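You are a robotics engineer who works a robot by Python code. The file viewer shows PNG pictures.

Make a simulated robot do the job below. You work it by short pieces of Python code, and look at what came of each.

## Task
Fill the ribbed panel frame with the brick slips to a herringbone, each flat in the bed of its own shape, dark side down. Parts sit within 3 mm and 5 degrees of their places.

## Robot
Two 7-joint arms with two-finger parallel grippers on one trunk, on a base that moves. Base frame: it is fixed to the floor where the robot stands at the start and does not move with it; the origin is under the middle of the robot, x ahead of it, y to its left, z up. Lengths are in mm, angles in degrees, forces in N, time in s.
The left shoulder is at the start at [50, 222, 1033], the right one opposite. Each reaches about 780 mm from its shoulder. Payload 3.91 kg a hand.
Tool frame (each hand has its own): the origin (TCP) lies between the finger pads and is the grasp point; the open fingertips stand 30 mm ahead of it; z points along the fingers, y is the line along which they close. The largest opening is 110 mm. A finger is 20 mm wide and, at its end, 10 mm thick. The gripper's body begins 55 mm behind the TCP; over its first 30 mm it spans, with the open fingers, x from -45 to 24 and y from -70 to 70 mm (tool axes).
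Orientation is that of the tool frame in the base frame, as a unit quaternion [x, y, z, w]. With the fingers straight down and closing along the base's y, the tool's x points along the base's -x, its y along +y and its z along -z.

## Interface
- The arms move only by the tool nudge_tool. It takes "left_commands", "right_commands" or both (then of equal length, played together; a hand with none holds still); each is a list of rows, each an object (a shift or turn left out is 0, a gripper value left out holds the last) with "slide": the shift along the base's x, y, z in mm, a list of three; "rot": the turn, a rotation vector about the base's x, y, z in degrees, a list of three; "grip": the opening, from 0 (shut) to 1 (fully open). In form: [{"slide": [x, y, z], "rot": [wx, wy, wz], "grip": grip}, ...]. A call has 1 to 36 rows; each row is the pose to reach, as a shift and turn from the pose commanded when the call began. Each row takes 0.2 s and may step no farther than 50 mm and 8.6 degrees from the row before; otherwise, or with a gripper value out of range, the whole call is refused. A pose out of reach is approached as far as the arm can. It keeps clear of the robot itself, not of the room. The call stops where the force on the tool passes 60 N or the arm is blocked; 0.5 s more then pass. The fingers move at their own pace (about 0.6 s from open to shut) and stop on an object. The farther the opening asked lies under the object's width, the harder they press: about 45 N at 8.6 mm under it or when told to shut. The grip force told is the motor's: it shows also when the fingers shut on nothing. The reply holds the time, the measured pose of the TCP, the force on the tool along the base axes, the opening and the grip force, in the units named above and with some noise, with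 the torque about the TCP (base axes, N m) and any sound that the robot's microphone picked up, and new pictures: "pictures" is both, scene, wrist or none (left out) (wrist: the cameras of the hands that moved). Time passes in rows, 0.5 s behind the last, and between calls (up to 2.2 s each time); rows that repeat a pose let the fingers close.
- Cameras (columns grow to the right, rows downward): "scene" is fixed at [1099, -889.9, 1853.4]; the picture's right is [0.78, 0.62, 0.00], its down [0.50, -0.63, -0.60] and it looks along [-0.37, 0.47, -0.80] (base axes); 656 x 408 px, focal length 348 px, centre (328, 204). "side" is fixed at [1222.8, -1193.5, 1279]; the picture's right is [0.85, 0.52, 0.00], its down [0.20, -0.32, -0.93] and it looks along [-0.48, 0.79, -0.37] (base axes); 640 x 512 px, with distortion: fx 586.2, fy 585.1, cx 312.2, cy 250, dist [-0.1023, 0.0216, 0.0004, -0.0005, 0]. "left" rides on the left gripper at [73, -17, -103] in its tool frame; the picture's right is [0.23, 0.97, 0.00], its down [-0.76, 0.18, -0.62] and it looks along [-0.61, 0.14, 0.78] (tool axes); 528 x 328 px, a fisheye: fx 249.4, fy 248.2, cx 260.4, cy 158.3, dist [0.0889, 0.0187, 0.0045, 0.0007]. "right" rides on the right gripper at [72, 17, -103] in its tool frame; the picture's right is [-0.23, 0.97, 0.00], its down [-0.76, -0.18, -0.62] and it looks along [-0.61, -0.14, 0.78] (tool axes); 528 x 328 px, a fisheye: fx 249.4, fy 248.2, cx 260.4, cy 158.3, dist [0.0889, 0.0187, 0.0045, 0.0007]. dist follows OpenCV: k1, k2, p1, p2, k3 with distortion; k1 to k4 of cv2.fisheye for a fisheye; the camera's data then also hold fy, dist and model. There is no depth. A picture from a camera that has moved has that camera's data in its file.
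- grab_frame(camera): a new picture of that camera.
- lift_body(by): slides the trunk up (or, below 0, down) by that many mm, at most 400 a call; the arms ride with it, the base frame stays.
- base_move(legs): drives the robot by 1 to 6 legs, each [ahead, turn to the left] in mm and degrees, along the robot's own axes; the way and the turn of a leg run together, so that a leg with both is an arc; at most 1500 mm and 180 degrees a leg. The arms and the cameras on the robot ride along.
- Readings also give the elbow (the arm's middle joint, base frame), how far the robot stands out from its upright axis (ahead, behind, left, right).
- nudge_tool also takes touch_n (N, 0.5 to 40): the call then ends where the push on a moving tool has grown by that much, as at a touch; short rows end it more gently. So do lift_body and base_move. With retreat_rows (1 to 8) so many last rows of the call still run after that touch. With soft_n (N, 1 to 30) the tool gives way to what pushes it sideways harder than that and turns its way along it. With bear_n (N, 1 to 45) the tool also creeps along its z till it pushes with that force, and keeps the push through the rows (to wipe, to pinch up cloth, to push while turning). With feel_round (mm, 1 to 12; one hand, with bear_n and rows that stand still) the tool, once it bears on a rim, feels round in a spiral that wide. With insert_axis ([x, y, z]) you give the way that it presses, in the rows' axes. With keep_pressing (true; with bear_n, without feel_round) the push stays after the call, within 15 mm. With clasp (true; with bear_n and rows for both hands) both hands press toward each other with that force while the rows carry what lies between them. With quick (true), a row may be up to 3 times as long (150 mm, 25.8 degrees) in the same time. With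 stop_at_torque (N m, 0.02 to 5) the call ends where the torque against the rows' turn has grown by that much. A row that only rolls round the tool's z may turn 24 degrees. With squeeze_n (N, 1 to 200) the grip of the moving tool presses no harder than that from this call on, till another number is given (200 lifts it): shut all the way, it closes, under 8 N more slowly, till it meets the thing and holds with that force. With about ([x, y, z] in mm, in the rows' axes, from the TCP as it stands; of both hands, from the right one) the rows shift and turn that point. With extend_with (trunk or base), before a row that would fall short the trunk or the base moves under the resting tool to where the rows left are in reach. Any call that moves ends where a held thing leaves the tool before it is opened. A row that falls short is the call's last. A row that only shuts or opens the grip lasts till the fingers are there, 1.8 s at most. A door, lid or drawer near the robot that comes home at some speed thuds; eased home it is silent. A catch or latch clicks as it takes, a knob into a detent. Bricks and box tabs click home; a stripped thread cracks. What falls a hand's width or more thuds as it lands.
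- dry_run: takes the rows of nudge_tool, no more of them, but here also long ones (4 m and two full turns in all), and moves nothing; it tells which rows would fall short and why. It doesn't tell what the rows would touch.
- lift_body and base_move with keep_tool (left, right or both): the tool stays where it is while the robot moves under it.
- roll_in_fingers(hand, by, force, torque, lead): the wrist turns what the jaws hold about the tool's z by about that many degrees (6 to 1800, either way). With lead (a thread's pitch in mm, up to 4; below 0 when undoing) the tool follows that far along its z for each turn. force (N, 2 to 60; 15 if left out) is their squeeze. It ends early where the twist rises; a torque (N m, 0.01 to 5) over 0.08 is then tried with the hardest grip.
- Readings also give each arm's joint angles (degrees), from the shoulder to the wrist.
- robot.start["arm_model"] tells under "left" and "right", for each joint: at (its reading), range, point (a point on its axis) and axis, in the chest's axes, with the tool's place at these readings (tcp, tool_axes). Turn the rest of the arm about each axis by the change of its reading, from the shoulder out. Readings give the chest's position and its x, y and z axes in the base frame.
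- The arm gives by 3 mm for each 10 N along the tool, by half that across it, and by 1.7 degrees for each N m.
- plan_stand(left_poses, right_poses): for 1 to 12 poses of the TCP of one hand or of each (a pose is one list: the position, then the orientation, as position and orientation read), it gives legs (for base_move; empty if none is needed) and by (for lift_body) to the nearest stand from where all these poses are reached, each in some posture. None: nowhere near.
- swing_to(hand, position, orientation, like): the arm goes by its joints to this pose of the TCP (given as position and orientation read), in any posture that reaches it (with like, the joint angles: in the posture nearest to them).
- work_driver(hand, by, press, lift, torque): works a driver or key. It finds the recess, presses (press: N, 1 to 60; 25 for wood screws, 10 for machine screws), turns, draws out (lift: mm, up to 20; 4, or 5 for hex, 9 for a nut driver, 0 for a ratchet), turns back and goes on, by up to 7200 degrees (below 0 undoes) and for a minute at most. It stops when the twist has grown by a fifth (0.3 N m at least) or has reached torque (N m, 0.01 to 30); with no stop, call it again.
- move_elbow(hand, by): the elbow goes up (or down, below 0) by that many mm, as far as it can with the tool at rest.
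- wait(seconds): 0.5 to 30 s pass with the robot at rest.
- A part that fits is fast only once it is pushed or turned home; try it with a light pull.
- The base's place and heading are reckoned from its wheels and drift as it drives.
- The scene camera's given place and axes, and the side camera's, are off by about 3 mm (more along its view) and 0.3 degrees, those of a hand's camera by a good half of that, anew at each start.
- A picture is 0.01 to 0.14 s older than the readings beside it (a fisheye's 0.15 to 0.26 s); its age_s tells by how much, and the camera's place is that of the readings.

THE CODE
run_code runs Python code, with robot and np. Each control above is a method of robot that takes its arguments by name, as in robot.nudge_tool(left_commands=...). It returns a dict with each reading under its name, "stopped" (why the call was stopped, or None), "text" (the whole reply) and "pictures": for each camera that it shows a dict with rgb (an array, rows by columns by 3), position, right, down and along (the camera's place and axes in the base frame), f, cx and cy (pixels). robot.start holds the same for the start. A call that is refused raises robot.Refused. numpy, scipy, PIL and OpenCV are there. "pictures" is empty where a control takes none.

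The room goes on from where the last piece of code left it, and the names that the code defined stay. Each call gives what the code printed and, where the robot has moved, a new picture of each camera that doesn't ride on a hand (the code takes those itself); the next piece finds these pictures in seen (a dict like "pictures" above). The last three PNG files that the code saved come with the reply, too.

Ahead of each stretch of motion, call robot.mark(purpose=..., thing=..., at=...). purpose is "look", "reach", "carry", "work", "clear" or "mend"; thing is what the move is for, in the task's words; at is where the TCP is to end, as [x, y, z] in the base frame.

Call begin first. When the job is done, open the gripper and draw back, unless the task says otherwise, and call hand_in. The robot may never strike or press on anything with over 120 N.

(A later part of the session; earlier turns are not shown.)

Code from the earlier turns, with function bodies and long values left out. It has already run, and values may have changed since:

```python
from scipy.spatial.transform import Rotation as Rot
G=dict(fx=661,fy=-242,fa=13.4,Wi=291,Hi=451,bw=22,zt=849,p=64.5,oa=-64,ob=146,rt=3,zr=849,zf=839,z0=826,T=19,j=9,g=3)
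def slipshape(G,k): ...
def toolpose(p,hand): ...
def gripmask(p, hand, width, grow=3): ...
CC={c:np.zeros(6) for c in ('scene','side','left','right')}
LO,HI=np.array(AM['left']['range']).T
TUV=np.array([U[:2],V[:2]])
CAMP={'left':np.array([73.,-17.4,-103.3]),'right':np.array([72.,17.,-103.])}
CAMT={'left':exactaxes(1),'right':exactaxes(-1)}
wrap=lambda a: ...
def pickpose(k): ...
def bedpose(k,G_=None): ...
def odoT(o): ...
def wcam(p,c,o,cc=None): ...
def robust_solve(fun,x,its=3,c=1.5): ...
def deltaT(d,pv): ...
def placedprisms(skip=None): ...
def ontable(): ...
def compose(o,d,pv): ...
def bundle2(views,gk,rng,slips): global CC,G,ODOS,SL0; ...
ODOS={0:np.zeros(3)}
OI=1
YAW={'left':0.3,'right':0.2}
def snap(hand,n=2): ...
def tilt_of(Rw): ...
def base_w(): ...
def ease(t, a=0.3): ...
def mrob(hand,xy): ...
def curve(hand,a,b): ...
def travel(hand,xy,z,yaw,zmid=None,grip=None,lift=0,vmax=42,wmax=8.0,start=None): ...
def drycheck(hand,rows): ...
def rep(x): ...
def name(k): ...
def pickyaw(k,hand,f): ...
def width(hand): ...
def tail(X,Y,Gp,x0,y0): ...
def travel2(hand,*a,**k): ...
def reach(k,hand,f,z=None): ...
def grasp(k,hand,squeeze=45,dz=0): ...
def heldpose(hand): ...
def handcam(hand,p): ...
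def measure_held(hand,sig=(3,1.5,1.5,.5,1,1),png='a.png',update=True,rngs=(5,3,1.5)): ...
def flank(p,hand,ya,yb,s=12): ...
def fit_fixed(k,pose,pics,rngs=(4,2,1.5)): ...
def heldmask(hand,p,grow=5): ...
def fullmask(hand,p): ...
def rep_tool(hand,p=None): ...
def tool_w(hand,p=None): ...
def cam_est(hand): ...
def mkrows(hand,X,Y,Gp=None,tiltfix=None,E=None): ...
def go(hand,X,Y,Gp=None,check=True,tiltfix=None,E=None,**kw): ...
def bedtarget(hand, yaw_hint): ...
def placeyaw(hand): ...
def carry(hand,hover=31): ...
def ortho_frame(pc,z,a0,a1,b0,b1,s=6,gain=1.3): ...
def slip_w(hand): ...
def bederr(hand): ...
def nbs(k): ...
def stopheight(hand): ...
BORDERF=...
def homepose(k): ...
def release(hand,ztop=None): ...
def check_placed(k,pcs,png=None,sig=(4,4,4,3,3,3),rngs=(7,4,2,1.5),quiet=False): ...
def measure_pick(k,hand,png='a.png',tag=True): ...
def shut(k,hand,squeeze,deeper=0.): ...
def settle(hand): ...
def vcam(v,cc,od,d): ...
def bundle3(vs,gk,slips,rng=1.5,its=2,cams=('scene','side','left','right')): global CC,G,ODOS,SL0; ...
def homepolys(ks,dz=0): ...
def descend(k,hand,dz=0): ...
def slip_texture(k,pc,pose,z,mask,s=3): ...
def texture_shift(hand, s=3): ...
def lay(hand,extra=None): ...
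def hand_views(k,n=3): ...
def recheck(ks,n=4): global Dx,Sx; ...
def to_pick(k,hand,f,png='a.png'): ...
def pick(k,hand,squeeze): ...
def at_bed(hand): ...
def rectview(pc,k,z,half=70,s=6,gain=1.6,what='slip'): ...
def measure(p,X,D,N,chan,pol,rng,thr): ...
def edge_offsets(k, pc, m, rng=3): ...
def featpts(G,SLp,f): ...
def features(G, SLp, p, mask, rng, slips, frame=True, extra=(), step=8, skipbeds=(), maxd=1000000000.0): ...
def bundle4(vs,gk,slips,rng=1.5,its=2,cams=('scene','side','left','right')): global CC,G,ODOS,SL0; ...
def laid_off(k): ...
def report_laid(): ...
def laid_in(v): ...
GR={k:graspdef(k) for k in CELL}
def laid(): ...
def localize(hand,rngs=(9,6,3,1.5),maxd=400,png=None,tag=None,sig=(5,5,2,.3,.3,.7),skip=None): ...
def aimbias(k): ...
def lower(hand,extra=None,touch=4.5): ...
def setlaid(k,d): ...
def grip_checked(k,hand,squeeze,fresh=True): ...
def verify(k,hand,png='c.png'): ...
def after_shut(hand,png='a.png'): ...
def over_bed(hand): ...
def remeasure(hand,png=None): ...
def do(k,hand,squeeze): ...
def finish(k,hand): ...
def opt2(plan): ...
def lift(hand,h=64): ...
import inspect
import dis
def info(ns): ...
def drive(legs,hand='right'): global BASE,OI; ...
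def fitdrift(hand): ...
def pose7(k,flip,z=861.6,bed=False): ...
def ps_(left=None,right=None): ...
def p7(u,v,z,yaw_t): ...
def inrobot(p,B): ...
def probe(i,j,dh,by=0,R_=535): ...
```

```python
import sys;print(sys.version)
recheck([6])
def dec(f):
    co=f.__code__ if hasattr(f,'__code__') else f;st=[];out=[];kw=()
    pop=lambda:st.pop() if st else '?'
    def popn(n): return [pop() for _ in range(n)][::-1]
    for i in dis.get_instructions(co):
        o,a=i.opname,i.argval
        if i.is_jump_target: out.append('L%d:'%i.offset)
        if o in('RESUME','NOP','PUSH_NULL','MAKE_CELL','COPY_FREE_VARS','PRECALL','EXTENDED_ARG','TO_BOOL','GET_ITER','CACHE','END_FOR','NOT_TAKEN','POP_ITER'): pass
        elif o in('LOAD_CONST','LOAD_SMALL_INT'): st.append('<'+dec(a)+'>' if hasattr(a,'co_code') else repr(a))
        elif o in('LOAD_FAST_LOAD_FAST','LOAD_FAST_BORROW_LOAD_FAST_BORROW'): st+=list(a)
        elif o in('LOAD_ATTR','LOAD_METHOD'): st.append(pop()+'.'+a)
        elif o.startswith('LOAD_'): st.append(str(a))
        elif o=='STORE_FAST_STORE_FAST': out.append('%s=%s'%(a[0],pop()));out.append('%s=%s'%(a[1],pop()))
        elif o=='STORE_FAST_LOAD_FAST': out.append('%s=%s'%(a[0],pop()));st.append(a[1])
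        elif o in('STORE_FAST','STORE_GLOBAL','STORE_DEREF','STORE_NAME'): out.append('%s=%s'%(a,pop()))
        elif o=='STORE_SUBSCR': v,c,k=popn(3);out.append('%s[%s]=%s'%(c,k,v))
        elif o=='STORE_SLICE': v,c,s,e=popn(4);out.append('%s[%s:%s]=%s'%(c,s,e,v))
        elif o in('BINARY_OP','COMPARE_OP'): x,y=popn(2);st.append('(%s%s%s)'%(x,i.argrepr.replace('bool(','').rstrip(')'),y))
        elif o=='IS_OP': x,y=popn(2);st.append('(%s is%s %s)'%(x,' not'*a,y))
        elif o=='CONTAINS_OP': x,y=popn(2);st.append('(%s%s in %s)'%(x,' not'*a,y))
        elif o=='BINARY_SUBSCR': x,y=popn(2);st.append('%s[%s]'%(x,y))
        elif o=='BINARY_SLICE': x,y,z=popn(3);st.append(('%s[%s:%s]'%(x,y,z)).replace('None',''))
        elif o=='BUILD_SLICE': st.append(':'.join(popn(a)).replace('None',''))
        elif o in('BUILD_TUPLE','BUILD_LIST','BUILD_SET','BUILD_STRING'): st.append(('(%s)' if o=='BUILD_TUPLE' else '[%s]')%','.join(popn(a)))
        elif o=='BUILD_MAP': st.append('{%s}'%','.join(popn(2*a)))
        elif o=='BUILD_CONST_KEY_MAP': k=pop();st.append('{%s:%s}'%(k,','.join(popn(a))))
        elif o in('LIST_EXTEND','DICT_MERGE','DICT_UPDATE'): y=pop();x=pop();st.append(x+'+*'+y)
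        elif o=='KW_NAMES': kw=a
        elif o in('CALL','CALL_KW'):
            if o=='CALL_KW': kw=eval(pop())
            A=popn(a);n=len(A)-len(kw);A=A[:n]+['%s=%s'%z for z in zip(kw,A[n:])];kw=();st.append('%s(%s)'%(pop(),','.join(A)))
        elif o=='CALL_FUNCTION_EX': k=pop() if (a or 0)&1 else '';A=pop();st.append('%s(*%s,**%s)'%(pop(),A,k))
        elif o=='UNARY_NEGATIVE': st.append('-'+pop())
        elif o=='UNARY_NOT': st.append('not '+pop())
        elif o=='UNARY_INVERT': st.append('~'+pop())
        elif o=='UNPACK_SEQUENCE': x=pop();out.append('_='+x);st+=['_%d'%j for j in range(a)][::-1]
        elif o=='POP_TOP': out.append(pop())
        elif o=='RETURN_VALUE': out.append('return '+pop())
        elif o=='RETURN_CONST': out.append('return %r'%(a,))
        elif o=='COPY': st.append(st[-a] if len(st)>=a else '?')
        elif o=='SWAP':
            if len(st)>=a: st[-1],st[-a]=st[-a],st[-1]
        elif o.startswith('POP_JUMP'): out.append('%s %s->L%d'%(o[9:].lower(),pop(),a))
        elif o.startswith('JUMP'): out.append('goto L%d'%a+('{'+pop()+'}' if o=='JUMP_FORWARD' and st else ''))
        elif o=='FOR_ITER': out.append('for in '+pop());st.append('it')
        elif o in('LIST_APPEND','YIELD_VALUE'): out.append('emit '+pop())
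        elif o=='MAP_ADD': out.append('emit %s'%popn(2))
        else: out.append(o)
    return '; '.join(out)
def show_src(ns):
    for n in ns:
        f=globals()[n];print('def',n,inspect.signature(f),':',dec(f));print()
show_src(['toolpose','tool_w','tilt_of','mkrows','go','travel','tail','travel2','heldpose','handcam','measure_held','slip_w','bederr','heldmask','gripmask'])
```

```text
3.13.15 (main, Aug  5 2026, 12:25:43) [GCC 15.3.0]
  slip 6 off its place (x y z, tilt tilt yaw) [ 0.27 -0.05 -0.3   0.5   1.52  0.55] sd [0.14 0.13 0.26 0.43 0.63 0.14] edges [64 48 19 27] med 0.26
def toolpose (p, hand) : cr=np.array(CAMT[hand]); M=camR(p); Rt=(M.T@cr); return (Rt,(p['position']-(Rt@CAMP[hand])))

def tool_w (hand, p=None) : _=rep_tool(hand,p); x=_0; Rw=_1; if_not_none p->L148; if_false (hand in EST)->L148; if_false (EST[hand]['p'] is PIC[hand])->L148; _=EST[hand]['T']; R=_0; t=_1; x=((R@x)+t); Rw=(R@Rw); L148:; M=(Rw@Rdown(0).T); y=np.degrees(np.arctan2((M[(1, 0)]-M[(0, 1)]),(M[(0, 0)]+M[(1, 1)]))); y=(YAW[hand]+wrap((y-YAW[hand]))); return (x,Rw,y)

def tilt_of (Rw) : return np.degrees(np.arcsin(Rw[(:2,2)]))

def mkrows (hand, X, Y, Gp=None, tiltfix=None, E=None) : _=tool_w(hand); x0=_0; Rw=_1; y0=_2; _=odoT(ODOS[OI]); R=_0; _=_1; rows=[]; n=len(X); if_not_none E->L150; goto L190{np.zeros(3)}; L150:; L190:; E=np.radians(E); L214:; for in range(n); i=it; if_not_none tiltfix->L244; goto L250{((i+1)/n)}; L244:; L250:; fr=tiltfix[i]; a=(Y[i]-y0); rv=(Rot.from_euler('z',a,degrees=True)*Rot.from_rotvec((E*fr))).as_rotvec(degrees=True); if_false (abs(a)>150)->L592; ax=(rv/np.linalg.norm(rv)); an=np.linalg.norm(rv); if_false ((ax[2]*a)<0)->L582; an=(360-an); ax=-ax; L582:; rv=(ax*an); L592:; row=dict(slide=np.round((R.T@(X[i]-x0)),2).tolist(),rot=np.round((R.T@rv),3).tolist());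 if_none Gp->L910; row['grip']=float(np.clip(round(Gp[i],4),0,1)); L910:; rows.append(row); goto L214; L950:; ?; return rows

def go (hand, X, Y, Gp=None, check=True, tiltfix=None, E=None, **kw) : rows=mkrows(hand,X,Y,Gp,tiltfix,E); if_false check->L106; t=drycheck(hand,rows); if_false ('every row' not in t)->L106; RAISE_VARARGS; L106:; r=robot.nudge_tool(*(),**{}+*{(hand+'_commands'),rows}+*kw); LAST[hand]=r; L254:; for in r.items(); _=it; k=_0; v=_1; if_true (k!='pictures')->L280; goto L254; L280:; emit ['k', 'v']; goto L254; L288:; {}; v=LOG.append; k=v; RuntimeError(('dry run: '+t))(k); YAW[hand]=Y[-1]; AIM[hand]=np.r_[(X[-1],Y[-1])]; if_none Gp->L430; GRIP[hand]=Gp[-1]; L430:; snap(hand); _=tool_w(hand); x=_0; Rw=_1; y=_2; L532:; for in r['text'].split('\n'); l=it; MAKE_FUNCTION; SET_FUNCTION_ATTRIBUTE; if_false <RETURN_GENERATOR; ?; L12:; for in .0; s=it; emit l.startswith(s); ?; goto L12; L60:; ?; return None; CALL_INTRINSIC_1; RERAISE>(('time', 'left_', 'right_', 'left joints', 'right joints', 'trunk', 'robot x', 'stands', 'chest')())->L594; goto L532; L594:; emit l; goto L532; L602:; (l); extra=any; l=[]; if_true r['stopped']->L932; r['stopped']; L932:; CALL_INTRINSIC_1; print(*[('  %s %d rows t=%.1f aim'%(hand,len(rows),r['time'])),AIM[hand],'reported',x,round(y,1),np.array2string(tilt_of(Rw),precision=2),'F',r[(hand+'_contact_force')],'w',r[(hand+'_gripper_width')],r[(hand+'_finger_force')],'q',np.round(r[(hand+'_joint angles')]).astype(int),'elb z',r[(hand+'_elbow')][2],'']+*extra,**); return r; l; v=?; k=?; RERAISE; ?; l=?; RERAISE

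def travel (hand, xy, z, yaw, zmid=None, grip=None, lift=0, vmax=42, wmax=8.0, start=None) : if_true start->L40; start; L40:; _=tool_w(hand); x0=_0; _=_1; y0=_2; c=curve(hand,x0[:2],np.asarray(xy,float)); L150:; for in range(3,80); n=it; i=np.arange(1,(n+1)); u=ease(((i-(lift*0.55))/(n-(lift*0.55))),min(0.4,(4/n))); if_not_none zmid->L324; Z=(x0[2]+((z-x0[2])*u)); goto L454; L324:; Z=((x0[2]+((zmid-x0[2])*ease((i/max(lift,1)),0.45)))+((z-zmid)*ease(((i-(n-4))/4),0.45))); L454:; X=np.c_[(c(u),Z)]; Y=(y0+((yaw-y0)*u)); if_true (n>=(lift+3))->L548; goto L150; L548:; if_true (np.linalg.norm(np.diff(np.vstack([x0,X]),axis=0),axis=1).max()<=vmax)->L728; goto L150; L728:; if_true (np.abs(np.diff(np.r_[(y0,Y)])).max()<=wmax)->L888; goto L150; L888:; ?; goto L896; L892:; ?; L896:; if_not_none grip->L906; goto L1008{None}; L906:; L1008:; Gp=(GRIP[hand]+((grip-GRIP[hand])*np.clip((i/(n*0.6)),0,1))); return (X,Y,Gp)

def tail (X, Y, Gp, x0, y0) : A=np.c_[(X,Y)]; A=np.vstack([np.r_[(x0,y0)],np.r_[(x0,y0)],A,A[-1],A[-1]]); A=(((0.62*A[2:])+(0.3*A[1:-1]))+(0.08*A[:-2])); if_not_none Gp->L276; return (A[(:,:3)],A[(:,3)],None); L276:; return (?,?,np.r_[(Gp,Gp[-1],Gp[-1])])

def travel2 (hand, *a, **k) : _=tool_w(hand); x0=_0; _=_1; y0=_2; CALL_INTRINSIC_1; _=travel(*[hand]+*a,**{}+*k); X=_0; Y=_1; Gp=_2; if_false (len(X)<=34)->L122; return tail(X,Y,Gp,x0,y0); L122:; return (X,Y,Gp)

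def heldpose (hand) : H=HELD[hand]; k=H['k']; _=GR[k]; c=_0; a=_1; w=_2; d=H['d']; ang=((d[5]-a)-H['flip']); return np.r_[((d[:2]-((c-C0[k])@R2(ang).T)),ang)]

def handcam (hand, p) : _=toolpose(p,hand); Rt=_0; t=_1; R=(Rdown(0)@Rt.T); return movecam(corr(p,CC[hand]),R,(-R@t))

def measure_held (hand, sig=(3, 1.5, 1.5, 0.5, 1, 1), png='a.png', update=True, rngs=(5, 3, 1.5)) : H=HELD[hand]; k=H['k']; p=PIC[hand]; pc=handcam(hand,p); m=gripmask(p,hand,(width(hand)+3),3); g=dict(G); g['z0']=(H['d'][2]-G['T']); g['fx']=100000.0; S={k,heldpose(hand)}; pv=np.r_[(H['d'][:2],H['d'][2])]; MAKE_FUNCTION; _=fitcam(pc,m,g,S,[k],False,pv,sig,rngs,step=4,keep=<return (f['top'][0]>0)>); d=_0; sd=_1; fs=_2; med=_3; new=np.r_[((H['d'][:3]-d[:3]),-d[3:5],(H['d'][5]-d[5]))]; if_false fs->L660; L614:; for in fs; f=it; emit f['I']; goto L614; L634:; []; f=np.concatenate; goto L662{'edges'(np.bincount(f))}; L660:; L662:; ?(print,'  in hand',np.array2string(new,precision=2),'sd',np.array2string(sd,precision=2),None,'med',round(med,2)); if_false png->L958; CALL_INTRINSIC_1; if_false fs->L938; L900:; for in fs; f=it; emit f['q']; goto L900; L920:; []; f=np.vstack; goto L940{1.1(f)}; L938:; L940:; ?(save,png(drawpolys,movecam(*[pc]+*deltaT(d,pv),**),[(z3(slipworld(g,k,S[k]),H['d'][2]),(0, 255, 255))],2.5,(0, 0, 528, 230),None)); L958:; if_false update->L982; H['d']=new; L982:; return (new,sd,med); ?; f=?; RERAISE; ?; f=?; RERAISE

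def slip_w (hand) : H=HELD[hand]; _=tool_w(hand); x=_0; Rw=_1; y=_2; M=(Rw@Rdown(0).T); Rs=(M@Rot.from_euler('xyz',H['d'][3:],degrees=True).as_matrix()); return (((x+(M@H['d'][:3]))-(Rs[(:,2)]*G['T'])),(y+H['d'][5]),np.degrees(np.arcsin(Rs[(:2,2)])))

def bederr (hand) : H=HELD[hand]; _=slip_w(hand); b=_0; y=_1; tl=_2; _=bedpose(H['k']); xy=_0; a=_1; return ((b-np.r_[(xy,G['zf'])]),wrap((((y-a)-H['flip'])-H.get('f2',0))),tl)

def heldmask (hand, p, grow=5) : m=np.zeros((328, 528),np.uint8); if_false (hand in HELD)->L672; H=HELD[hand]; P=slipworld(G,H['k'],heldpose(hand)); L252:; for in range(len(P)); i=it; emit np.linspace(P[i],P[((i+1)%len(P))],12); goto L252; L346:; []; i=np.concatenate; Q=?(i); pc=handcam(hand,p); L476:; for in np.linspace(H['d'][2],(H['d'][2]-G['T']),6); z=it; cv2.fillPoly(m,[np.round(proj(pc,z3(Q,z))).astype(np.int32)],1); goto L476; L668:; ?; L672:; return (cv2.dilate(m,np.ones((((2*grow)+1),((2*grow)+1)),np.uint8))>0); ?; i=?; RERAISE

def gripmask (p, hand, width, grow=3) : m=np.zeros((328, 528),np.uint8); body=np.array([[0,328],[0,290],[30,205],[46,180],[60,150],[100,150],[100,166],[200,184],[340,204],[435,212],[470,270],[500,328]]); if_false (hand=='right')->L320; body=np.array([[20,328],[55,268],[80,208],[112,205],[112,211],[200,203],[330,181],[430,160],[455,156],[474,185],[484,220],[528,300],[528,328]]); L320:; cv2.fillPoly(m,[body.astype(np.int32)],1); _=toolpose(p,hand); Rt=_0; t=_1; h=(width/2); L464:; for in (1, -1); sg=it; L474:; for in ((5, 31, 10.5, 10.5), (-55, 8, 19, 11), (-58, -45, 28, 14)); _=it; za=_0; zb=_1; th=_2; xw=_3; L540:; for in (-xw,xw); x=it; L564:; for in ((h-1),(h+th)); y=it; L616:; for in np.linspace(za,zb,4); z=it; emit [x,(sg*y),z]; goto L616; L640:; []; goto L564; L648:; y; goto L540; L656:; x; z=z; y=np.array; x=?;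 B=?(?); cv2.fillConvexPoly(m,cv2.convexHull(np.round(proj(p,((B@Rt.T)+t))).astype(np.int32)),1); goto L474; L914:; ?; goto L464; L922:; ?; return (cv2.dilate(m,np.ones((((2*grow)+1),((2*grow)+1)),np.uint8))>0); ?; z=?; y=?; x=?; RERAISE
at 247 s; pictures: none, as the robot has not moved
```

```python
show_src(['descend','shut','after_shut','slip_texture','texture_shift','measure_pick','bedtarget','carry','over_bed','lower','stopheight','nbs','lay','release','localize'])
```

```text
(k,movecam(handcam(hand,p),R,t),heldpose(hand),d[2],gripmask(p,hand,(width(hand)+3),4)); T1=_0; o1=_1; _=TEX[k]; T0=_0; o0=_1; C=np.zeros((13, 31)); L390:; for in enumerate(range(-6,7)); _=it; i=_0; dy=_1; L442:; for in enumerate(range(-15,16)); _=it; j=_0; dx=_1; a=np.roll(T0,(dy,dx),(0, 1)); o=(np.roll(o0,(dy,dx),(0, 1))&o1); C[(i,j)]=((a*T1)[o].sum()/np.sqrt((((a*a)[o].sum()*(T1*T1)[o].sum())+1e-12))); goto L442; L746:; ?; goto L390; L754:; ?; _=np.unravel_index(C.argmax(),C.shape); i=_0; j=_1; jj=np.clip(j,1,29); sub=((0.5*(C[(i,(jj-1))]-C[(i,(jj+1))]))/((C[(i,(jj-1))]-(2*C[(i,jj)]))+C[(i,(jj+1))])); if_false (H['flip']==0)->L1028; goto L1030{1}; L1028:; L1030:; sg=-1; sh=((sg*np.array([((jj-15)+sub),(i-6)]))/s); print('  texture: in-hand x',round((d[0]+sh[0]),2),'y',round((d[1]+sh[1]),2),'corr',round(C.max(),2)); return ((d[0]+sh[0]),C.max())

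def measure_pick (k, hand, png='a.png', tag=True) : if_false tag->L34; goto L36{('pick',k)}; L34:; L36:; localize(hand,tag=None); p=PIC[hand]; m=fullmask(hand,p); pc=cam_est(hand); _=pickpose(k); xy=_0; a=_1; pv=np.r_[(xy,(G['z0']+G['T']))]; L236:; for in ontable(); j=it; if_true (j!=k)->L256; goto L236; L256:; emit (slipworld(G,j,SL[j]),G['z0'],(G['z0']+G['T'])); goto L236; L362:; []; others=j; j=?; if_false (k in UNSURE)->L440; goto L442{(9, 5, 3, 1.5)}; L440:; L442:; _=fitcam(pc,m,G,SL,[k],False,pv,[]+*(3, 3, 0.05, 0.01, 0.01, 3),(4, 3, 1.5),others,step=4); d=_0; sd=_1; fs=_2; med=_3; _=deltaT(np.array([d[0],d[1],0,0,0,d[5]]),pv); R=_0; t=_1; c=(R.T@(np.r_[(SL[k][:2],0)]-t)); SL[k]=np.r_[(c[:2],(SL[k][2]-d[5]))]; _=tool_w(hand); x=_0; _=_1; y=_2; _=pickpose(k); xy=_0; a=_1; L994:; for in fs; f=it; emit f['I']; goto L994; L1014:; []; f=np.concatenate; ?(print,('  slip %d vs model'%k),np.array2string(-d[[]+*(0, 1, 5)],precision=2),'sd',np.array2string(sd[[]+*(0, 1, 5)],precision=2),'edges'(np.bincount(f)),'med',round(med,2),'| in hand frame',np.array2string(np.r_[(((xy-x[:2])@R2(y)),((((a-y)+90)%180)-90))],precision=2),'depth',round((((G['z0']+G['T'])+30)-x[2]),2)); if_false png->L1464; L1410:; for in fs; f=it; emit f['q']; goto L1410; L1430:; []; f=np.vstack; ?(save,png(drawpolys,pc,slippolys(ontable()),2.5,(0, 0, 528, 230),1.1(f))); L1464:; return (d,sd,med); ?; j=?; RERAISE; ?; f=?; RERAISE; ?; f=?; RERAISE

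def bedtarget (hand, yaw_hint) : H=HELD[hand]; k=H['k']; _=bedpose(k); xy=_0; a=_1; y=(((a+H['flip'])+H.get('f2',0))-H['d'][5]); y=(yaw_hint+wrap((y-yaw_hint))); return ((xy-(H['d'][:2]@R2(y).T)),y,((G['zf']+G['T'])-H['d'][2]))

def carry (hand, hover=31) : k=HELD[hand]['k']; y=placeyaw(hand); _=bedtarget(hand,y); xy=_0; y=_1; z=_2; robot.mark(purpose='carry',thing=name(k),at=rep(np.r_[(xy,z)])); CALL_INTRINSIC_1; return go(*[hand]+*travel2(hand,xy,(z+hover),y,zmid=(z+44),lift=4,vmax=38,wmax=7.5),**)

def over_bed (hand) : k=HELD[hand]['k']; r=settle(hand); _=remeasure(hand,'b.png'); _=_0; sd=_1; med=_2; _=texture_shift(hand); tx=_0; c=_1; if_false (c>0.7)->L298; if_false (abs((tx-HELD[hand]['d'][0]))<2.5)->L298; if_false (sd[0]>0.5)->L200; goto L240{tx}; L200:; L240:; HELD[hand]['d'][0]=((tx+HELD[hand]['d'][0])/2); HELD[hand]['d0'][0]=((tx+HELD[hand]['d'][0])/2); L298:; localize(hand,png='a.png',tag=('bed',k)); _=bederr(hand); e=_0; ey=_1; tl=_2; print('  F',r[(hand+'_contact_force')],'w',r[(hand+'_gripper_width')],'off bed',np.array2string(e,precision=2),round(ey,2),'slip tilt',np.array2string(tl,precision=2)); return (med,c)

def lower (hand, extra=None, touch=4.5) : k=HELD[hand]['k']; _=bederr(hand); e=_0; ey=_1; tl=_2; _=tool_w(hand); x0=_0; _=_1; y0=_2; hs=stopheight(hand); e=(e-np.r_[(aimbias(k),0)]); if_not_none extra->L178; extra=0.2; L178:; dz=((e[2]-hs)-extra); print('  stop height',round(hs,1),'neighbours',nbs(k)); n=max(2,int(np.ceil(((dz-4)/5)))); if_false (dz>6)->L486; goto L536{np.r_[(np.linspace(0,(dz-4),(n+1))[1:],(dz-1.8),(dz-0.5),dz)]}; L486:; L536:; s=(np.array([]+*(0.4, 0.75, 0.93, 1))*dz); h=np.clip((np.arange(1,(len(s)+1))/2.0),0,1); X=np.c_[((x0[:2]-(h[(:,None)]*e[:2])),(x0[2]-s))]; Y=(y0-(h*ey)); if_false (np.hypot(*tl,**)>0.9)->L872; goto L874{(0.6*np.array([tl[1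],-tl[0],0]))}; L872:; L874:; E=None; return go(hand,X,Y,None,tiltfix=h,E=E,touch_n=touch)

def stopheight (hand) : H=HELD[hand]; k=H['k']; dep=(30+H['d'][2]); tip=(G['T']-dep); if_false nbs(k)->L130; return (G['T']-tip); L130:; if_false (k in BORDERF)->L180; goto L196{G['zt']}; L180:; L196:; return max(0,((G['zr']-G['zf'])-tip))

def nbs (k) : L30:; for in NB[k]; j=it; if_true (WHERE[j]=='bed')->L66; goto L30; L66:; emit j; goto L30; L74:; []; j=j; return ?; ?; j=?; RERAISE

def lay (hand, extra=None) : k=HELD[hand]['k']; r=lower(hand,extra); _=at_bed(hand); e=_0; ey=_1; tl=_2; hs=stopheight(hand); if_false (e[2]<(hs+2.8))->L250; if_false (np.hypot(*e[:2],**)<2.1)->L250; if_false (abs(ey)<1.0)->L250; if_true (np.hypot(*tl,**)<1.5)->L272; L250:; RAISE_VARARGS; L272:; release(hand); verify(k,hand,'c.png'); return None

def release (hand, ztop=None) : H=HELD[hand]; k=H['k']; _=tool_w(hand); x0=_0; _=_1; y0=_2; if_true ztop->L82; ztop; L82:; z=ZH; g=((GR[k][2]+12)/110); u=np.array([]+*(0, 0.12, 0.45, 0.8, 0.96, 1)); X=np.c_[(np.tile(x0[:2],(6, 1)),(x0[2]+(u*(z-x0[2]))))]; robot.mark(purpose='clear',thing=name(k),at=rep(X[-1])); r=go(hand,X,np.full(6,y0),np.full(6,g)); HELD.pop(hand); WHERE[k]='bed'; SL[k]=homepose(k); return r

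def localize (hand, rngs=(9, 6, 3, 1.5), maxd=400, png=None, tag=None, sig=(5, 5, 1.2, 0.15, 0.15, 0.5), skip=None) : p=PIC[hand]; m=fullmask(hand,p); pc=wcam(p,hand,ODOS[OI]); _=rep_tool(hand); x=_0; _=_1; pv=np.r_[(x[:2],845.0)]; L192:; for in ontable(); k=it; if_true (k not in UNSURE)->L220; goto L192; L220:; emit k; goto L192; L228:; []; k=k; L266:; for in laid(); k=it; if_true (k!=skip)->L286; goto L266; L286:; emit -k; goto L266; L296:; []; k=k; sl=(?+?); L340:; for in ontable(); k=it; if_true (k in UNSURE)->L368; goto L340; L368:; emit (slipworld(G,k,SL[k]),G['z0'],(G['z0']+G['T'])); goto L340; L474:; []; k=k; if_false skip->L600; goto L602{[(slipworld(G,skip,SL[skip]),G['zf'],(G['zf']+G['T']))]}; L600:; L602:; ex=(?+[]); d0=(LASTD.get(hand,np.zeros(6))*[]+*(0.7, 0.7, 0, 0, 0, 0)); CALL_INTRINSIC_1; pc0=movecam(*[pc]+*deltaT(d0,pv),**); _=fitcam(pc0,m,G,SL,sl,True,pv,sig,rngs,ex,maxd=maxd,step=6); d=_0; sd=_1; fs=_2; med=_3; _=deltaT(d,pv); R1=_0; t1=_1; _=deltaT(d0,pv); R0=_0; t0=_1; T=((R1@R0),((R1@t0)+t1)); d=np.r_[((((T[0]@pv)+T[1])-pv),d[3:])]; LASTD[hand]=d; MAKE_FUNCTION; EST[hand]=p(p=T,T=d,d=sd,sd=med,med=sum,n=<RETURN_GENERATOR; ?; L10:; for in .0; f=it; emit len(f['q']); ?; goto L10; L52:; ?; return None; CALL_INTRINSIC_1; RERAISE>(fs())); _=tool_w(hand); x=_0; Rw=_1; y=_2; YAW[hand]=y; print('  seen at',x,round(y,2),'tilt',np.array2string(tilt_of(Rw),precision=2),'| vs reported',np.array2string(d,precision=2),'sd',np.array2string(sd[[]+*(0, 1, 2, 5)],precision=2),'n',EST[hand]['n'],'med',round(med,2)); if_false tag->L1528; if_false skip->L1442; goto L1444{[-skip]}; L1442:; L1444:; L1462:; for in ex; e=it; if_true (e[1]<830)->L1490; goto L1462; L1490:; emit e; goto L1462; L1498:; []; e=(sl+[]); dict(VW.append(c=dict,p=hand,mask=p,o=m,slips=OI,extra=e,extra0=None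,tag=tag,d=d,pv=pv)); L1528:; if_false png->L2034; L1614:; for in laid(); k=it; emit (z3(slipworld(G,k,SL[k]),(G['zf']+G['T'])),(0, 255, 255)); goto L1614; L1730:; []; k=cam_est(hand); L1808:; for in zip(bedpolys(G),CELL); _=it; b=_0; k=_1; if_true (WHERE[k]!='bed')->L1850; goto L1808; L1850:; emit b; goto L1808; L1858:; []; k=k; b=k; if_false fs->L2014; L1976:; for in fs; f=it; emit f['q']; goto L1976; L1996:; []; f=np.vstack; goto L2016{1.1(f)}; L2014:; L2016:; ?(?,?(save,png,((drawpolys+b)+slippolys(ontable())),2.5,(0, 0, 528, 230),None)); L2034:; if_true (med>0.35)->L2078; if_false (EST[hand]['n']<40)->L2100; L2078:; RAISE_VARARGS; L2100:; return (x,Rw,y); RuntimeError('poor fix on the hand'); k=?; RERAISE; ?; k=?; RERAISE; ?; k=?; RERAISE; ?; e=?; RERAISE; ?; k=?; RERAISE; ?; k=?; b=?; RERAISE; ?; f=?; RERAISE
at 247 s; pictures: none, as the robot has not moved
```

```python
show_src(['descend','shut','after_shut','slip_texture','rep_tool','placeyaw','pickyaw','reach','curve','at_bed','drycheck','features','occluded','fitcam','measure'])
print(LO,HI,CC)
```

```text
KE_FUNCTION; SET_FUNCTION_ATTRIBUTE; SET_FUNCTION_ATTRIBUTE; add=<if_true len(f['I'])->L44; return None; L44:; _=featpts(G,SLp,f); X=_0; D=_1; N=_2; ok=((np.linalg.norm((X-cam),axis=1)<maxd)&(((X-cam)@p['along'])>20)); uv=proj(p,X); ok=(ok&=((((uv[(:,0)]>4)&(uv[(:,0)]<(W-5)))&(uv[(:,1)]>4))&(uv[(:,1)]<(H-5)))); if_none mask->L548; ok=(ok&=~mask[(np.clip(uv[(:,1)],0,(H-1)).astype(int),np.clip(uv[(:,0)],0,(W-1)).astype(int))]); L548:; if_true ok.any()->L592; return None; L592:; dist=np.linalg.norm((X-cam),axis=1).mean(); m=((2.0*dist)/p['f']); isslip=(f['kind'] in ('slip', 'laid')); L726:; for in prisms; _=it; k=_0; P=_1; a=_2; b=_3; if_false (k==own)->L756; goto L726; L756:; if_false isslip->L1068; if_false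 (f['top'][0]>0)->L1068; if_false (abs((b-X[(0, 2)]))<7)->L1068; if_false (chan==RED)->L1064; if_false (f['kind']=='slip')->L986; if_false (k>0)->L986; goto L988{25}; L986:; L988:; if_false (f['kind']=='slip')->L1040; (f['kind']=='slip'); L1040:; ok=(ok&=~occluded(cam,(X+(((X-cam)/np.abs((X[(:,2:)]-cam[2])))*9)),P,a,b,(m*(k>0)))); goto L726; L1064:; goto L726; L1068:; ok=(ok&=~occluded(cam,X,P,a,b,m)); goto L726; L1112:; ?; if_false fr->L1182; ok=(ok&=~occluded(cam,X,FR,G['z0'],G['zt'],m)); L1182:; if_false (f['kind']=='rib')->L1468; L1204:; for in (1, -1); sg=it; L1374:; for in ((rect(G['bw'],(G['Hi']+40))+[((sg*(G['Wi']+G['bw']))/2),0]),(rect((G['Wi']+40),G['bw'])+[0,((sg*(G['Hi']+G['bw']))/2)])); B=it; ok=(ok&=~occluded(cam,X,f2w(G,B),G['z0'],G['zt'],m)); goto L1374; L1456:; ?; goto L1204; L1464:; ?; L1468:; if_true ok.any()->L1512; return None; L1512:; _=measure(p,X[ok],D[ok],N[ok],chan,pol,rng,thr); q=_0; n=_1; o2=_2; b=_3; if_true o2.any()->L1612; return None; L1612:; g=dict(f); idx=np.where(ok)[0][o2]; g['I']=f['I'][idx]; g['F']=f['F'][idx]; g['top']=f['top'][idx]; g['q']=q[o2]; g['n']=n[o2]; g['w']=wt; out.append(g); return None>; MAKE_FUNCTION; sub=<return dict(kind=kind,k=k,I=I[sel],F=F[sel],top=np.full(sel.sum(),top,float))>; L432:; for in slips; kk=it; k=abs(kk); if_false (kk>0)->L476; goto L478{'slip'}; L476:; L478:; kind='laid'; if_false (kk>0)->L498; goto L500{'z0'}; L498:; L500:; zb=G['zf']; P=slipworld(G,k,SLp[kk]); px=(np.linalg.norm((z3(P.mean(0),zb)-cam))/p['f']); if_false ((px*p['f'])>(maxd+100))->L702; goto L432; L702:; _=edgepts(P,max((step*0.6),(2*px)),max(3,(2.2*px))); I=_0; F=_1; _=edgegeo(P,I,F); X=_0; D=_1; N=_2; h=(((((cam[:2]-X)*N).sum(1)/np.linalg.norm((cam-z3(X,zb)),axis=1))*G['T'])/px); if_false (kk>0)->L1000; goto L1010{1.0}; L1000:; L1010:;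 wl=LAIDW; add(sub(kind,k,P,I,F,(h<0.0),1),RED,-1,5,wl,kk,(kk>0)); add(sub(kind,k,P,I,F,((h>=0)&(h<=1.3)),0.85),RED,-1,5,(0.6*wl),kk,(kk>0)); add(sub(kind,k,P,I,F,(h>1.3),1),(1, 0, 0),-1,22,wl,kk,(kk>0)); if_true (kk>0)->L1250; goto L432; L1250:; add(sub(kind,k,P,I,F,(h>3),0),(0, 1, 0),1,8,0.6,kk,True); goto L432; L1314:; (FR,G,H,SLp,W,cam,mask,maxd,out,p,prisms,rng); if_false frame->L3396; L1346:; for in CELL; k=it; Pl=cellpoly(G,k,1.5,0); P=f2w(G,Pl); px=(np.linalg.norm((z3(P.mean(0),G['zr'])-cam))/p['f']); _=edgepts(P,max(step,(2*px)),max(9,(3*px))); I=_0; F=_1; if_true len(I)->L1662; goto L1346; L1662:; _=edgegeo(P,I,F); X=_0; D=_1; N=_2; Dl=edgegeo(Pl,I,F)[1]; diag=(np.abs((np.abs(Dl[(:,0)])-0.707))<0.1); lat=((cam[:2]-X)*N).sum(1); h=(((-lat/np.linalg.norm((cam-z3(X,G['zr'])),axis=1))*10)/px); tn=(lat/(cam[2]-G['zr'])); peak=((G['wt']+((G['zr']-G['zs'])*tn))>(G['rt']/2)); add(sub('rib',k,P,I,F,((diag&(h<0))&peak),1),BLU,1,12,1.0); add(sub('rib',k,P,I,F,((diag&(h<0))&~peak),0.5),BLU,1,12,0.8); add(sub('rib',k,P,I,F,(diag&(h>3)),0),BLU,1,25,0.5); goto L1346; L2308:; (None, False); P=f2w(G,rect(G['Wi'],G['Hi'])); _=edgepts(P,step,10); I=_0; F=_1; _=edgegeo(P,I,F); X=_0; D=_1; N=_2; px=(np.linalg.norm((z3(X,G['zr'])-cam),axis=1)/p['f']); h=(((-((cam[:2]-X)*N).sum(1)/np.linalg.norm((cam-z3(X,G['zr'])),axis=1))*10)/px); add(sub('bin',0,P,I,F,(h<0),0.5),WOOD,1,12,1.0); add(sub('bin',0,P,I,F,(h>2.5),1),(1, 0, 0),1,25,0.8); P=f2w(G,rect((G['Wi']+(2*G['bw'])),(G['Hi']+(2*G['bw'])))); _=edgepts(P,step,10); I=_0; F=_1; _=edgegeo(P,I,F); X=_0; D=_1; N=_2; px=(np.linalg.norm((z3(X,G['zr'])-cam),axis=1)/p['f']); h=(((((cam[:2]-X)*N).sum(1)/np.linalg.norm((cam-z3(X,G['zr'])),axis=1))*10)/px); add(sub('bout',0,P,I,F,(h>2.5),1),(1, 0, 0),-1,20,0.7); add(sub('bout',0,P,I,F,(h>2.5),0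),(1, 0, 0),1,15,0.5); add(sub('bout',0,P,I,F,(h<0),1),(1, 0, 0),-1,12,0.7); L3396:; return out; ?; k=?; RERAISE; ?; e=?; RERAISE

def occluded (cam, X, poly, z0, z1, m=0.0) : d=(cam-X); t0=np.full(len(X),0.0001); t1=np.ones(len(X)); e=(np.roll(poly,-1,0)-poly); n=np.stack([e[(:,1)],-e[(:,0)]],1); n=(n/=(np.linalg.norm(n,axis=1)[(:,None)]+1e-12)); N=np.vstack([np.c_[(n,np.zeros(len(n)))],[[]+*(0, 0, 1),[]+*(0, 0, -1)]]); c=(np.r_[((n*poly).sum(1),z1,-z0)]+m); a=((X@N.T)-c); b=(d@N.T); BEFORE_WITH; np.errstate(divide='ignore',invalid='ignore'); t=(-a/b); None(None,None); L714:; t0=np.maximum(t0,np.where((b<0),t,-np.inf).max(1)); t1=np.minimum(t1,np.where((b>0),t,np.inf).min(1)); return (t0<t1); PUSH_EXC_INFO; WITH_EXCEPT_START; if_true ?->L1042; RERAISE; L1042:; ?; POP_EXCEPT; ?; ?; goto L714; POP_EXCEPT; RERAISE

def fitcam (pc, mask, G_, SL_, slips, frame, pv, sig, rngs, extra=(), maxd=1000000000.0, keep=None, step=8) : d=np.zeros(6); sig=np.array(sig,float); pv=np.array(pv,float); L168:; for in rngs; rng=it; CALL_INTRINSIC_1; fs=features(G_,SL_,movecam(*[pc]+*deltaT(d,pv),**),mask,rng,slips,frame,extra,step=step,maxd=maxd); if_false keep->L324; L272:; for in fs; f=it; if_true keep(f)->L308; goto L272; L308:; emit f; goto L272; L316:; []; fs=f; f=?; L324:; if_true fs->L394; (d,np.full(6,99.0),[],99); return ?; L394:; L438:; for in fs; f=it; emit featpts(G_,SL_,f)[0]; goto L438; L478:; []; f=np.vstack; X=?(f); L540:; for in fs; f=it; emit f['q']; goto L540; L560:; []; f=np.vstack; q=?(f); L622:; for in fs; f=it; emit f['n']; goto L622; L642:; []; f=np.vstack; n=?(f); L704:; for in fs; f=it; emit np.full(len(f['q']),f['w']); goto L704; L788:; []; f=np.concatenate; w=?(f); sc=max(0.3,(rng*0.2)); MAKE_FUNCTION; SET_FUNCTION_ATTRIBUTE; fun=<CALL_INTRINSIC_1; return (((((proj(movecam(*[pc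]+*deltaT(x,pv),**),X)-q)*n).sum(1)*w)/sc),((x/sig)*2))>; _=robust_solve(fun,d); d=_0; sd=_1; goto L168; L898:; (X,n,pc,pv,q,sc,sig,w); return (d,(sd*2),fs,(np.median(np.abs(fun(d)[0]))*sc)); ?; f=?; RERAISE; ?; f=?; RERAISE; ?; f=?; RERAISE; ?; f=?; RERAISE; ?; f=?; RERAISE

def measure (p, X, D, N, chan, pol, rng, thr) : _=measure0(p,X,D,N,chan,pol,rng,thr); q=_0; n=_1; ok=_2; b=_3; if_false FINE->L1318; if_false (chan==RED)->L1318; if_false (p.get('model')=='fisheye')->L1318; if_false (rng<=3)->L1318; t=np.stack([-n[(:,1)],n[(:,0)]],1); s=np.arange(-3,2.51,0.25); w=np.array([]+*(-1.5, -0.75, 0, 0.75, 1.5)); Q=((q[(:,None,None,:)]+(s[(None,:,None,None)]*n[(:,None,None,:)]))+(w[(None,None,:,None)]*t[(:,None,None,:)])); L502:; for in range(3); c=it; emit map_coordinates(np.asarray(p['rgb'][(Ellipsis,c)],np.float32),[Q[(Ellipsis, 1)],Q[(Ellipsis, 0)]],order=3,mode='nearest').mean(2); goto L502; L666:; []; c=np.stack; v=?(c,-1); g=np.linalg.norm((v[(:,4:)]-v[(:,:-4)]),axis=2); ss=s[2:-2]; d=np.zeros(len(q)); L898:; for in range(len(q)); i=it; gi=g[i]; L972:; for in range(1,(len(ss)-1)); j=it; if_true (gi[j]>=gi[(j-1)])->L1012; goto L972; L1012:; if_true (gi[j]>gi[(j+1)])->L1046; goto L972; L1046:; if_true (gi[j]>(0.55*gi.max()))->L1102; goto L972; L1102:; emit j; goto L972; L1110:; []; pk=j; j=?; if_true pk->L1136; goto L898; L1136:; j=pk[0]; den=((gi[(j-1)]-(2*gi[j]))+gi[(j+1)]); d[i]=(ss[j]+((0.125*(gi[(j-1)]-gi[(j+1)]))/min(den,-1e-06))); goto L898; L1286:; ?; q=(q+(n*d[(:,None)])); L1318:; return (q,n,ok,b); ?; c=?; RERAISE; ?; j=?; RERAISE

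[ -66.  -23. -147.    2. -164. -115. -172.] [170. 147. 147. 144. 164. 115. 172.] {'scene': array([-1.4,  1.5, -8. ,  0. , -0. , -0.1]), 'side': array([-2.5,  2. , -9.4,  0.1, -0.2, -0.1]), 'left': array([-0.1, -0.6,  2.2, -0. , -0.2, -0.2]), 'right': array([ 1.9, -0.4,  0.9,  0.1, -0.2,  0.1])}
at 247 s; pictures: none, as the robot has not moved
```

```python
show_src(['descend','shut','after_shut','slip_texture','rep_tool','placeyaw','pickyaw','reach','curve','at_bed','drycheck'])
print(dec(texture_shift)[:500]);print(CAMT,CAMP,BORDERF)
```

```text
def descend (k, hand, dz=0) : _=tool_w(hand); x0=_0; Rw=_1; y0=_2; _=pickpose(k); xy=_0; a=_1; y=((y0+(((a-y0)+90)%180))-90); z=((((G['z0']+G['T'])+30)-DEPTH)+dz); tl=tilt_of(Rw); u=np.array([]+*(0.12, 0.42, 0.74, 0.92, 0.985, 1)); h=np.array([]+*(0.25, 0.65, 0.92, 1, 1, 1)); X=np.c_[((x0[:2]+(h[(:,None)]*(xy-x0[:2]))),(x0[2]+(u*(z-x0[2]))))]; Y=(y0+(h*(y-y0))); if_false (np.hypot(*tl,**)>0.45)->L510; goto L512{(0.6*np.array([-tl[1],tl[0],0]))}; L510:; L512:; E=None; g=((GR[k][2]+24)/110); TEX[k]=slip_texture(k,cam_est(hand),SL[k],(G['z0']+G['T']),fullmask(hand,PIC[hand])); if_false (abs((g-GRIP[hand]))>0.03)->L802; goto L804{np.full(6,g)}; L802:; L804:; return go(hand,X,Y,None,tiltfix=h,E=E)

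def shut (k, hand, squeeze, deeper=0.0) : _=tool_w(hand); x=_0; Rw=_1; yy=_2; _=pickpose(k); xy=_0; a=_1; fl=(round((((yy-a)%360)/180))%2); if_false deeper->L168; goto L186{[dict(slide=[0,0,-deeper]),dict(slide=[0,0,-deeper],grip=0.0)]}; L168:; L186:; rows=[dict(grip=0.0)]; x=(x-[0,0,deeper]); r=robot.nudge_tool(*(),**{}+*{(hand+'_commands'),rows}+*{'squeeze_n',squeeze}); LAST[hand]=r; GRIP[hand]=0.0; snap(hand); M=(Rw@Rdown(0).T); rel=(M.T@(np.r_[(xy,(G['z0']+G['T']))]-x)); up=(M.T@np.array([]+*(0, 0, 1.0))); HELD[hand]=dict(k=k,flip=(180*fl),d=np.array([rel[0],0,rel[2],0,np.degrees(up[0]),0])); WHERE[k]='held'; if_true r['stopped']->L916; r['stopped']; L916:; print(('  shut t=%.1f'%r['time']),'w',r[(hand+'_gripper_width')],'of',round(GR[k][2],1),r[(hand+'_finger_force')],'F',r[(hand+'_contact_force')],r[(hand+'_moment')],'predicted in hand',np.array2string(HELD[hand]['d'],precision=2),''); return r

def after_shut (hand, png='a.png') : H=HELD[hand]; pred=H['d'].copy(); pred[2]=(pred[2]+=1.3); zs=0.15; localize(hand); if_false (EST[hand]['sd'][2]<0.6)->L218; (EST[hand]['sd'][2]<0.6); L218:; good=(EST[hand]['sd'][:2].max()<0.8); L220:; if_false good->L652; _=tool_w(hand); x=_0; Rw=_1; y=_2; M=(Rw@Rdown(0).T); _=pickpose(H['k']); xy=_0; a=_1; rel=(M.T@(np.r_[(xy,(G['z0']+G['T']))]-x)); up=(M.T@np.array([]+*(0, 0, 1.0))); if_false (hand=='left')->L572; goto L574{-0.3}; L572:; L574:; H['d']=np.array([rel[0],0.1,rel[2],0,np.degrees(up[0]),0]); goto L844; L652:; k=H['k']; WHERE[k]='table'; HELD.pop(hand); _=pickpose(k); xy=_0; a=_1; localize(hand); L770:; WHERE[k]='held'; HELD[hand]=H; if_false (hand=='left')->L822; goto L824{-0.3}; L822:; L824:; pred[1]=0.1; H['d']=pred; zs=0.15; L844:; if_false good->L872; goto L874{'  by the table'}; L872:; L874:; print('  predicted',np.array2string(H['d'],precision=2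),'depth',round((30+H['d'][2]),1)); if_false (H['k'] in TRI)->L1022; goto L1024{0.5}; L1022:; L1024:; measure_held(hand,sig=(0.7,0.5,zs,0.1,0.1,0.08),png=png); H['d0']=H['d'].copy(); return None; PUSH_EXC_INFO; CHECK_EXC_MATCH; if_false RuntimeError->L1110; ?; good=False; POP_EXCEPT; goto L220; L1110:; RERAISE; POP_EXCEPT; RERAISE; PUSH_EXC_INFO; CHECK_EXC_MATCH; if_false RuntimeError->L1142; ?; POP_EXCEPT; goto L770; L1142:; RERAISE; POP_EXCEPT; RERAISE

def slip_texture (k, pc, pose, z, mask, s=3) : _=GR[k]; c=_0; a=_1; w=_2; _=np.meshgrid(np.arange(-100,100,(1/s)),np.arange(-25,25,(1/s))); A=_0; B=_1; Pl=((np.stack([A,B],-1)@R2(a).T)+c); P=slipshape(G,k); e=(np.roll(P,-1,0)-P); n=np.stack([e[(:,1)],-e[(:,0)]],1); n=(n/=np.linalg.norm(n,axis=1)[(:,None)]); ok=(((Pl@n.T)-(n*P).sum(1))<-3).all(-1); uv=proj(pc,z3((((Pl-C0[k])@R2(pose[2]).T)+pose[:2]),z)).astype(np.float32); ok=(ok&=((((uv[(Ellipsis, 0)]>2)&(uv[(Ellipsis, 0)]<525))&(uv[(Ellipsis, 1)]>2))&(uv[(Ellipsis, 1)]<325))); ok=(ok&=(cv2.remap(mask.astype(np.uint8),uv[(Ellipsis, 0)],uv[(Ellipsis, 1)],cv2.INTER_NEAREST)==0)); im=cv2.remap(np.float32(pc['rgb']),uv[(Ellipsis, 0)],uv[(Ellipsis, 1)],cv2.INTER_CUBIC); I=np.log(np.maximum((im[(Ellipsis, 1)]+im[(Ellipsis, 2)]),5)); o=ok.astype(float); MAKE_FUNCTION; SET_FUNCTION_ATTRIBUTE; f=<return (gaussian_filter((I*o),sg)/(gaussian_filter(o,sg)+1e-06))>; return (((f((0.8*s))-f((4*s)))*o),ok)

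def rep_tool (hand, p=None) : if_true p->L46; p; L46:; _=toolpose(PIC[hand],hand); Rt=_0; t=_1; _=odoT(ODOS[OI]); R=_0; tt=_1; return (((R@t)+tt),(R@Rt))

def placeyaw (hand) : k=HELD[hand]['k']; B=base_w(); c=(jcentre(hand,to_robot(B,bedpose(k)[0],0)[0])[0]+B[2]); return bedtarget(hand,c)[1]

def pickyaw (k, hand, f) : _=pickpose(k); xy=_0; a=_1; B=base_w(); c=(jcentre(hand,to_robot(B,xy,0)[0])[0]+B[2]); return (c+wrap(((a+f)-c)))

def reach (k, hand, f, z=None) : _=pickpose(k); xy=_0; _=_1; if_true z->L56; z; L56:; z=ZH; y=pickyaw(k,hand,f); robot.mark(purpose='reach',thing=name(k),at=rep(np.r_[(xy,(((G['z0']+G['T'])+30)-DEPTH))])); CALL_INTRINSIC_1; return go(*[hand]+*travel2(hand,xy,z,y,grip=((GR[k][2]+24)/110)),**)

def curve (hand, a, b) : B=base_w(); s=np.linspace(0,1,60)[(:,None)]; L102:; for in (a,b); q=it; emit to_robot(B,q,0)[0]; goto L102; L142:; []; q=q; _=?; ra=_0; rb=_1; need=min(55,(mrob(hand,ra)-1),(mrob(hand,rb)-1)); sh=np.array([50,(222*SG[hand])]); m=((ra+rb)/2); o=((m-sh)/np.linalg.norm((m-sh))); L432:; for in np.arange(0,400,10); k=it; P=(((((1-s)**2)*ra)+(((2*s)*(1-s))*(m+(k*o))))+((s**2)*rb)); if_true (mrob(hand,P).min()>=need)->L582; goto L432; L582:; ?; goto L590; L586:; ?; L590:; P=((P@R2(B[2]).T)+B[:2]); L=(np.r_[(0,np.cumsum(np.linalg.norm(np.diff(P,axis=0),axis=1)))]+(np.arange(60)*1e-09)); MAKE_FUNCTION; SET_FUNCTION_ATTRIBUTE; return <L48:; for in (0, 1); i=it; emit np.interp((u*L[-1]),L,P[(:,i)]); goto L48; L130:; []; i=np.stack; return ?(i,-1); ?; i=?; RERAISE>; (L,P); q=?; RERAISE

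def at_bed (hand) : k=HELD[hand]['k']; remeasure(hand); localize(hand,png='a.png',tag=('down',k)); _=bederr(hand); e=_0; ey=_1; tl=_2; print('  off bed',np.array2string(e,precision=2),round(ey,2),'slip tilt',np.array2string(tl,precision=2),'stop height',round(stopheight(hand),1)); return (e,ey,tl)

def drycheck (hand, rows) : t=robot.dry_run(*(),**{}+*{(hand+'_commands'),rows})['text']; return t

H=HELD[hand]; k=H['k']; p=PIC[hand]; d=H['d']; pv=d[:3]; _=deltaT(np.r_[(0,0,0,-d[3:5],0)],pv); R=_0; t=_1; _=slip_texture(k,movecam(handcam(hand,p),R,t),heldpose(hand),d[2],gripmask(p,hand,(width(hand)+3),4)); T1=_0; o1=_1; _=TEX[k]; T0=_0; o0=_1; C=np.zeros((13, 31)); L390:; for in enumerate(range(-6,7)); _=it; i=_0; dy=_1; L442:; for in enumerate(range(-15,16)); _=it; j=_0; dx=_1; a=np.roll(T0,(dy,dx),(0, 1)); o=(np.roll(o0,(dy,dx),(0, 1))&o1); C[(i,j)]=((a*T1)[o].sum()/np.sqrt((((a*a)[o].sum
{'left': array([[ 0.2,  1. , -0. ],
       [-0.8,  0.2, -0.6],
       [-0.6,  0.1,  0.8]]), 'right': array([[-0.2,  1. ,  0. ],
       [-0.8, -0.2, -0.6],
       [-0.6, -0.1,  0.8]])} {'left': array([  73. ,  -17.4, -103.3]), 'right': array([  72.,   17., -103.])} [1, 5, 6, 10, 11, 15, 16, 17, 18, 19]
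at 247 s; pictures: none, as the robot has not moved
```

```python
LEAN={'left':0.,'right':0.};LPROF=None
def lean_T(th):
    s,c=np.sin(np.radians(th)),np.cos(np.radians(th))
    return Rot.from_euler('y',th,degrees=True).as_matrix(),np.array([-(26*s-10.8*s*abs(s)),0,30-10*abs(s)-30*c])
if 'toolpose_real' not in globals(): toolpose_real=toolpose;gripmask_real=gripmask;mkrows_old=mkrows
def toolpose(p,hand):
    Rt,t=toolpose_real(p,hand);R,o=lean_T(LEAN[hand]);Rv=Rt@R.T;return Rv,t-Rv@o
def gripmask(p,hand,width,grow=3):
    th=LEAN[hand];LEAN[hand]=0.
    try: return gripmask_real(p,hand,width,grow)
    finally: LEAN[hand]=th
def mkrows(hand,X,Y,Gp=None,tiltfix=None,E=None):
    x0,Rw,y0=tool_w(hand);R,_=odoT(ODOS[OI]);n=len(X);E=np.zeros(3) if E is None else np.radians(E)
    L0,o0=lean_T(LEAN[hand]);R0=Rw@L0;t0=x0+Rw@o0;rows=[]
    for i in range(n):
        fr=(i+1)/n if tiltfix is None else tiltfix[i];a=Y[i]-y0
        Rv=(Rot.from_euler('z',a,degrees=True)*Rot.from_rotvec(E*fr)).as_matrix()@Rw
        L,o=lean_T(LEAN[hand] if LPROF is None else LPROF[i]);rv=Rot.from_matrix(Rv@L@R0.T).as_rotvec(degrees=True)
        if abs(a)>150 and rv[2]*a<0: an=np.linalg.norm(rv);rv=-rv/an*(360-an)
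        row=dict(slide=np.round(R.T@(X[i]+Rv@o-t0),2).tolist(),rot=np.round(R.T@rv,3).tolist())
        if Gp is not None: row['grip']=float(np.clip(round(Gp[i],4),0,1))
        rows.append(row)
    return rows
def rows_lean(hand,X,Y,L,Gp=None):
    global LPROF
    LPROF=L
    try: return mkrows(hand,np.array(X,float),np.array(Y,float),Gp)
    finally: LPROF=None
def maxstep(rows):
    Rs=Rot.from_rotvec([[0,0,0]]+[r['rot'] for r in rows],degrees=True);P=np.array([[0,0,0]]+[r['slide'] for r in rows])
    return np.degrees((Rs[1:]*Rs[:-1].inv()).magnitude()).max(),np.linalg.norm(np.diff(P,axis=0),axis=1).max()
X,Y,_=travel2('right',pickpose(17)[0],905,-251);a=mkrows('right',X,Y);b=mkrows_old('right',X,Y)
print('same as before:',max(np.abs(np.array(p[k])-q[k]).max() for p,q in zip(a,b) for k in p))
GR15old=GR[15] if abs(GR[15][1]-90)<1 else GR15old
P=slipshape(G,15);GR[15]=((P[1]+P[2])/2,0.,float(np.linalg.norm(P[1]-P[2])));print(GR[15],pickpose(15),bedpose(15))
def near(y,h): return h+wrap(y-h)
def tryit(k,f,hp,hb,th,zh=921):
    xy,a=pickpose(k);xb,b=bedpose(k);ya=near(a+f,hp);yb=near(b+f,hb);mid=(xy+xb)/2
    X=[np.r_[xy,zh],np.r_[xy,858],np.r_[xy,zh],np.r_[mid,921],np.r_[xb,921],np.r_[xb,878]];Y=[ya,ya,ya,(ya+yb)/2,yb,yb]
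    t=robot.dry_run(right_commands=rows_lean('right',X,Y,[th]*6))['text'];print(k,'flip',f,'lean',th,'yaw',round(ya),round(yb),'|',t.replace('\n',' / '))
print(YAW)
for th in (0,4,6): tryit(7,180,-174,-212,th)
tryit(17,180,-251,-212,0,905);tryit(17,180,-251,-212,0);tryit(17,0,-71,-32,0,905)
for th in (6,10): tryit(14,180,-165,-122,th)
for th in (24,28,32): tryit(15,0,-171,13,th)
```

```text
same as before: 0.0
(array([ 145.9, -130.9]), 0.0, 46.86879629500416) (array([1085.3, -327.9]), np.float64(-171.53244683393893)) (array([ 832.4, -336.4]), np.float64(13.209567246413952))
{'left': np.float64(305.12922563428776), 'right': np.float64(-211.69779555480054)}
7 flip 180 lean 0 yaw -174 -212 | every row is in reach
7 flip 180 lean 4 yaw -174 -212 | every row is in reach
7 flip 180 lean 6 yaw -174 -212 | every row is in reach
17 flip 180 lean 0 yaw -251 -212 | every row is in reach
17 flip 180 lean 0 yaw -251 -212 | every row is in reach
17 flip 0 lean 0 yaw -71 -32 | every row is in reach
14 flip 180 lean 6 yaw -165 -122 | every row is in reach
14 flip 180 lean 10 yaw -165 -122 | every row is in reach
15 flip 0 lean 24 yaw -172 13 | every row is in reach
15 flip 0 lean 28 yaw -172 13 | every row is in reach
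15 flip 0 lean 32 yaw -172 13 | every row is in reach
at 247 s; pictures: scene, side
```

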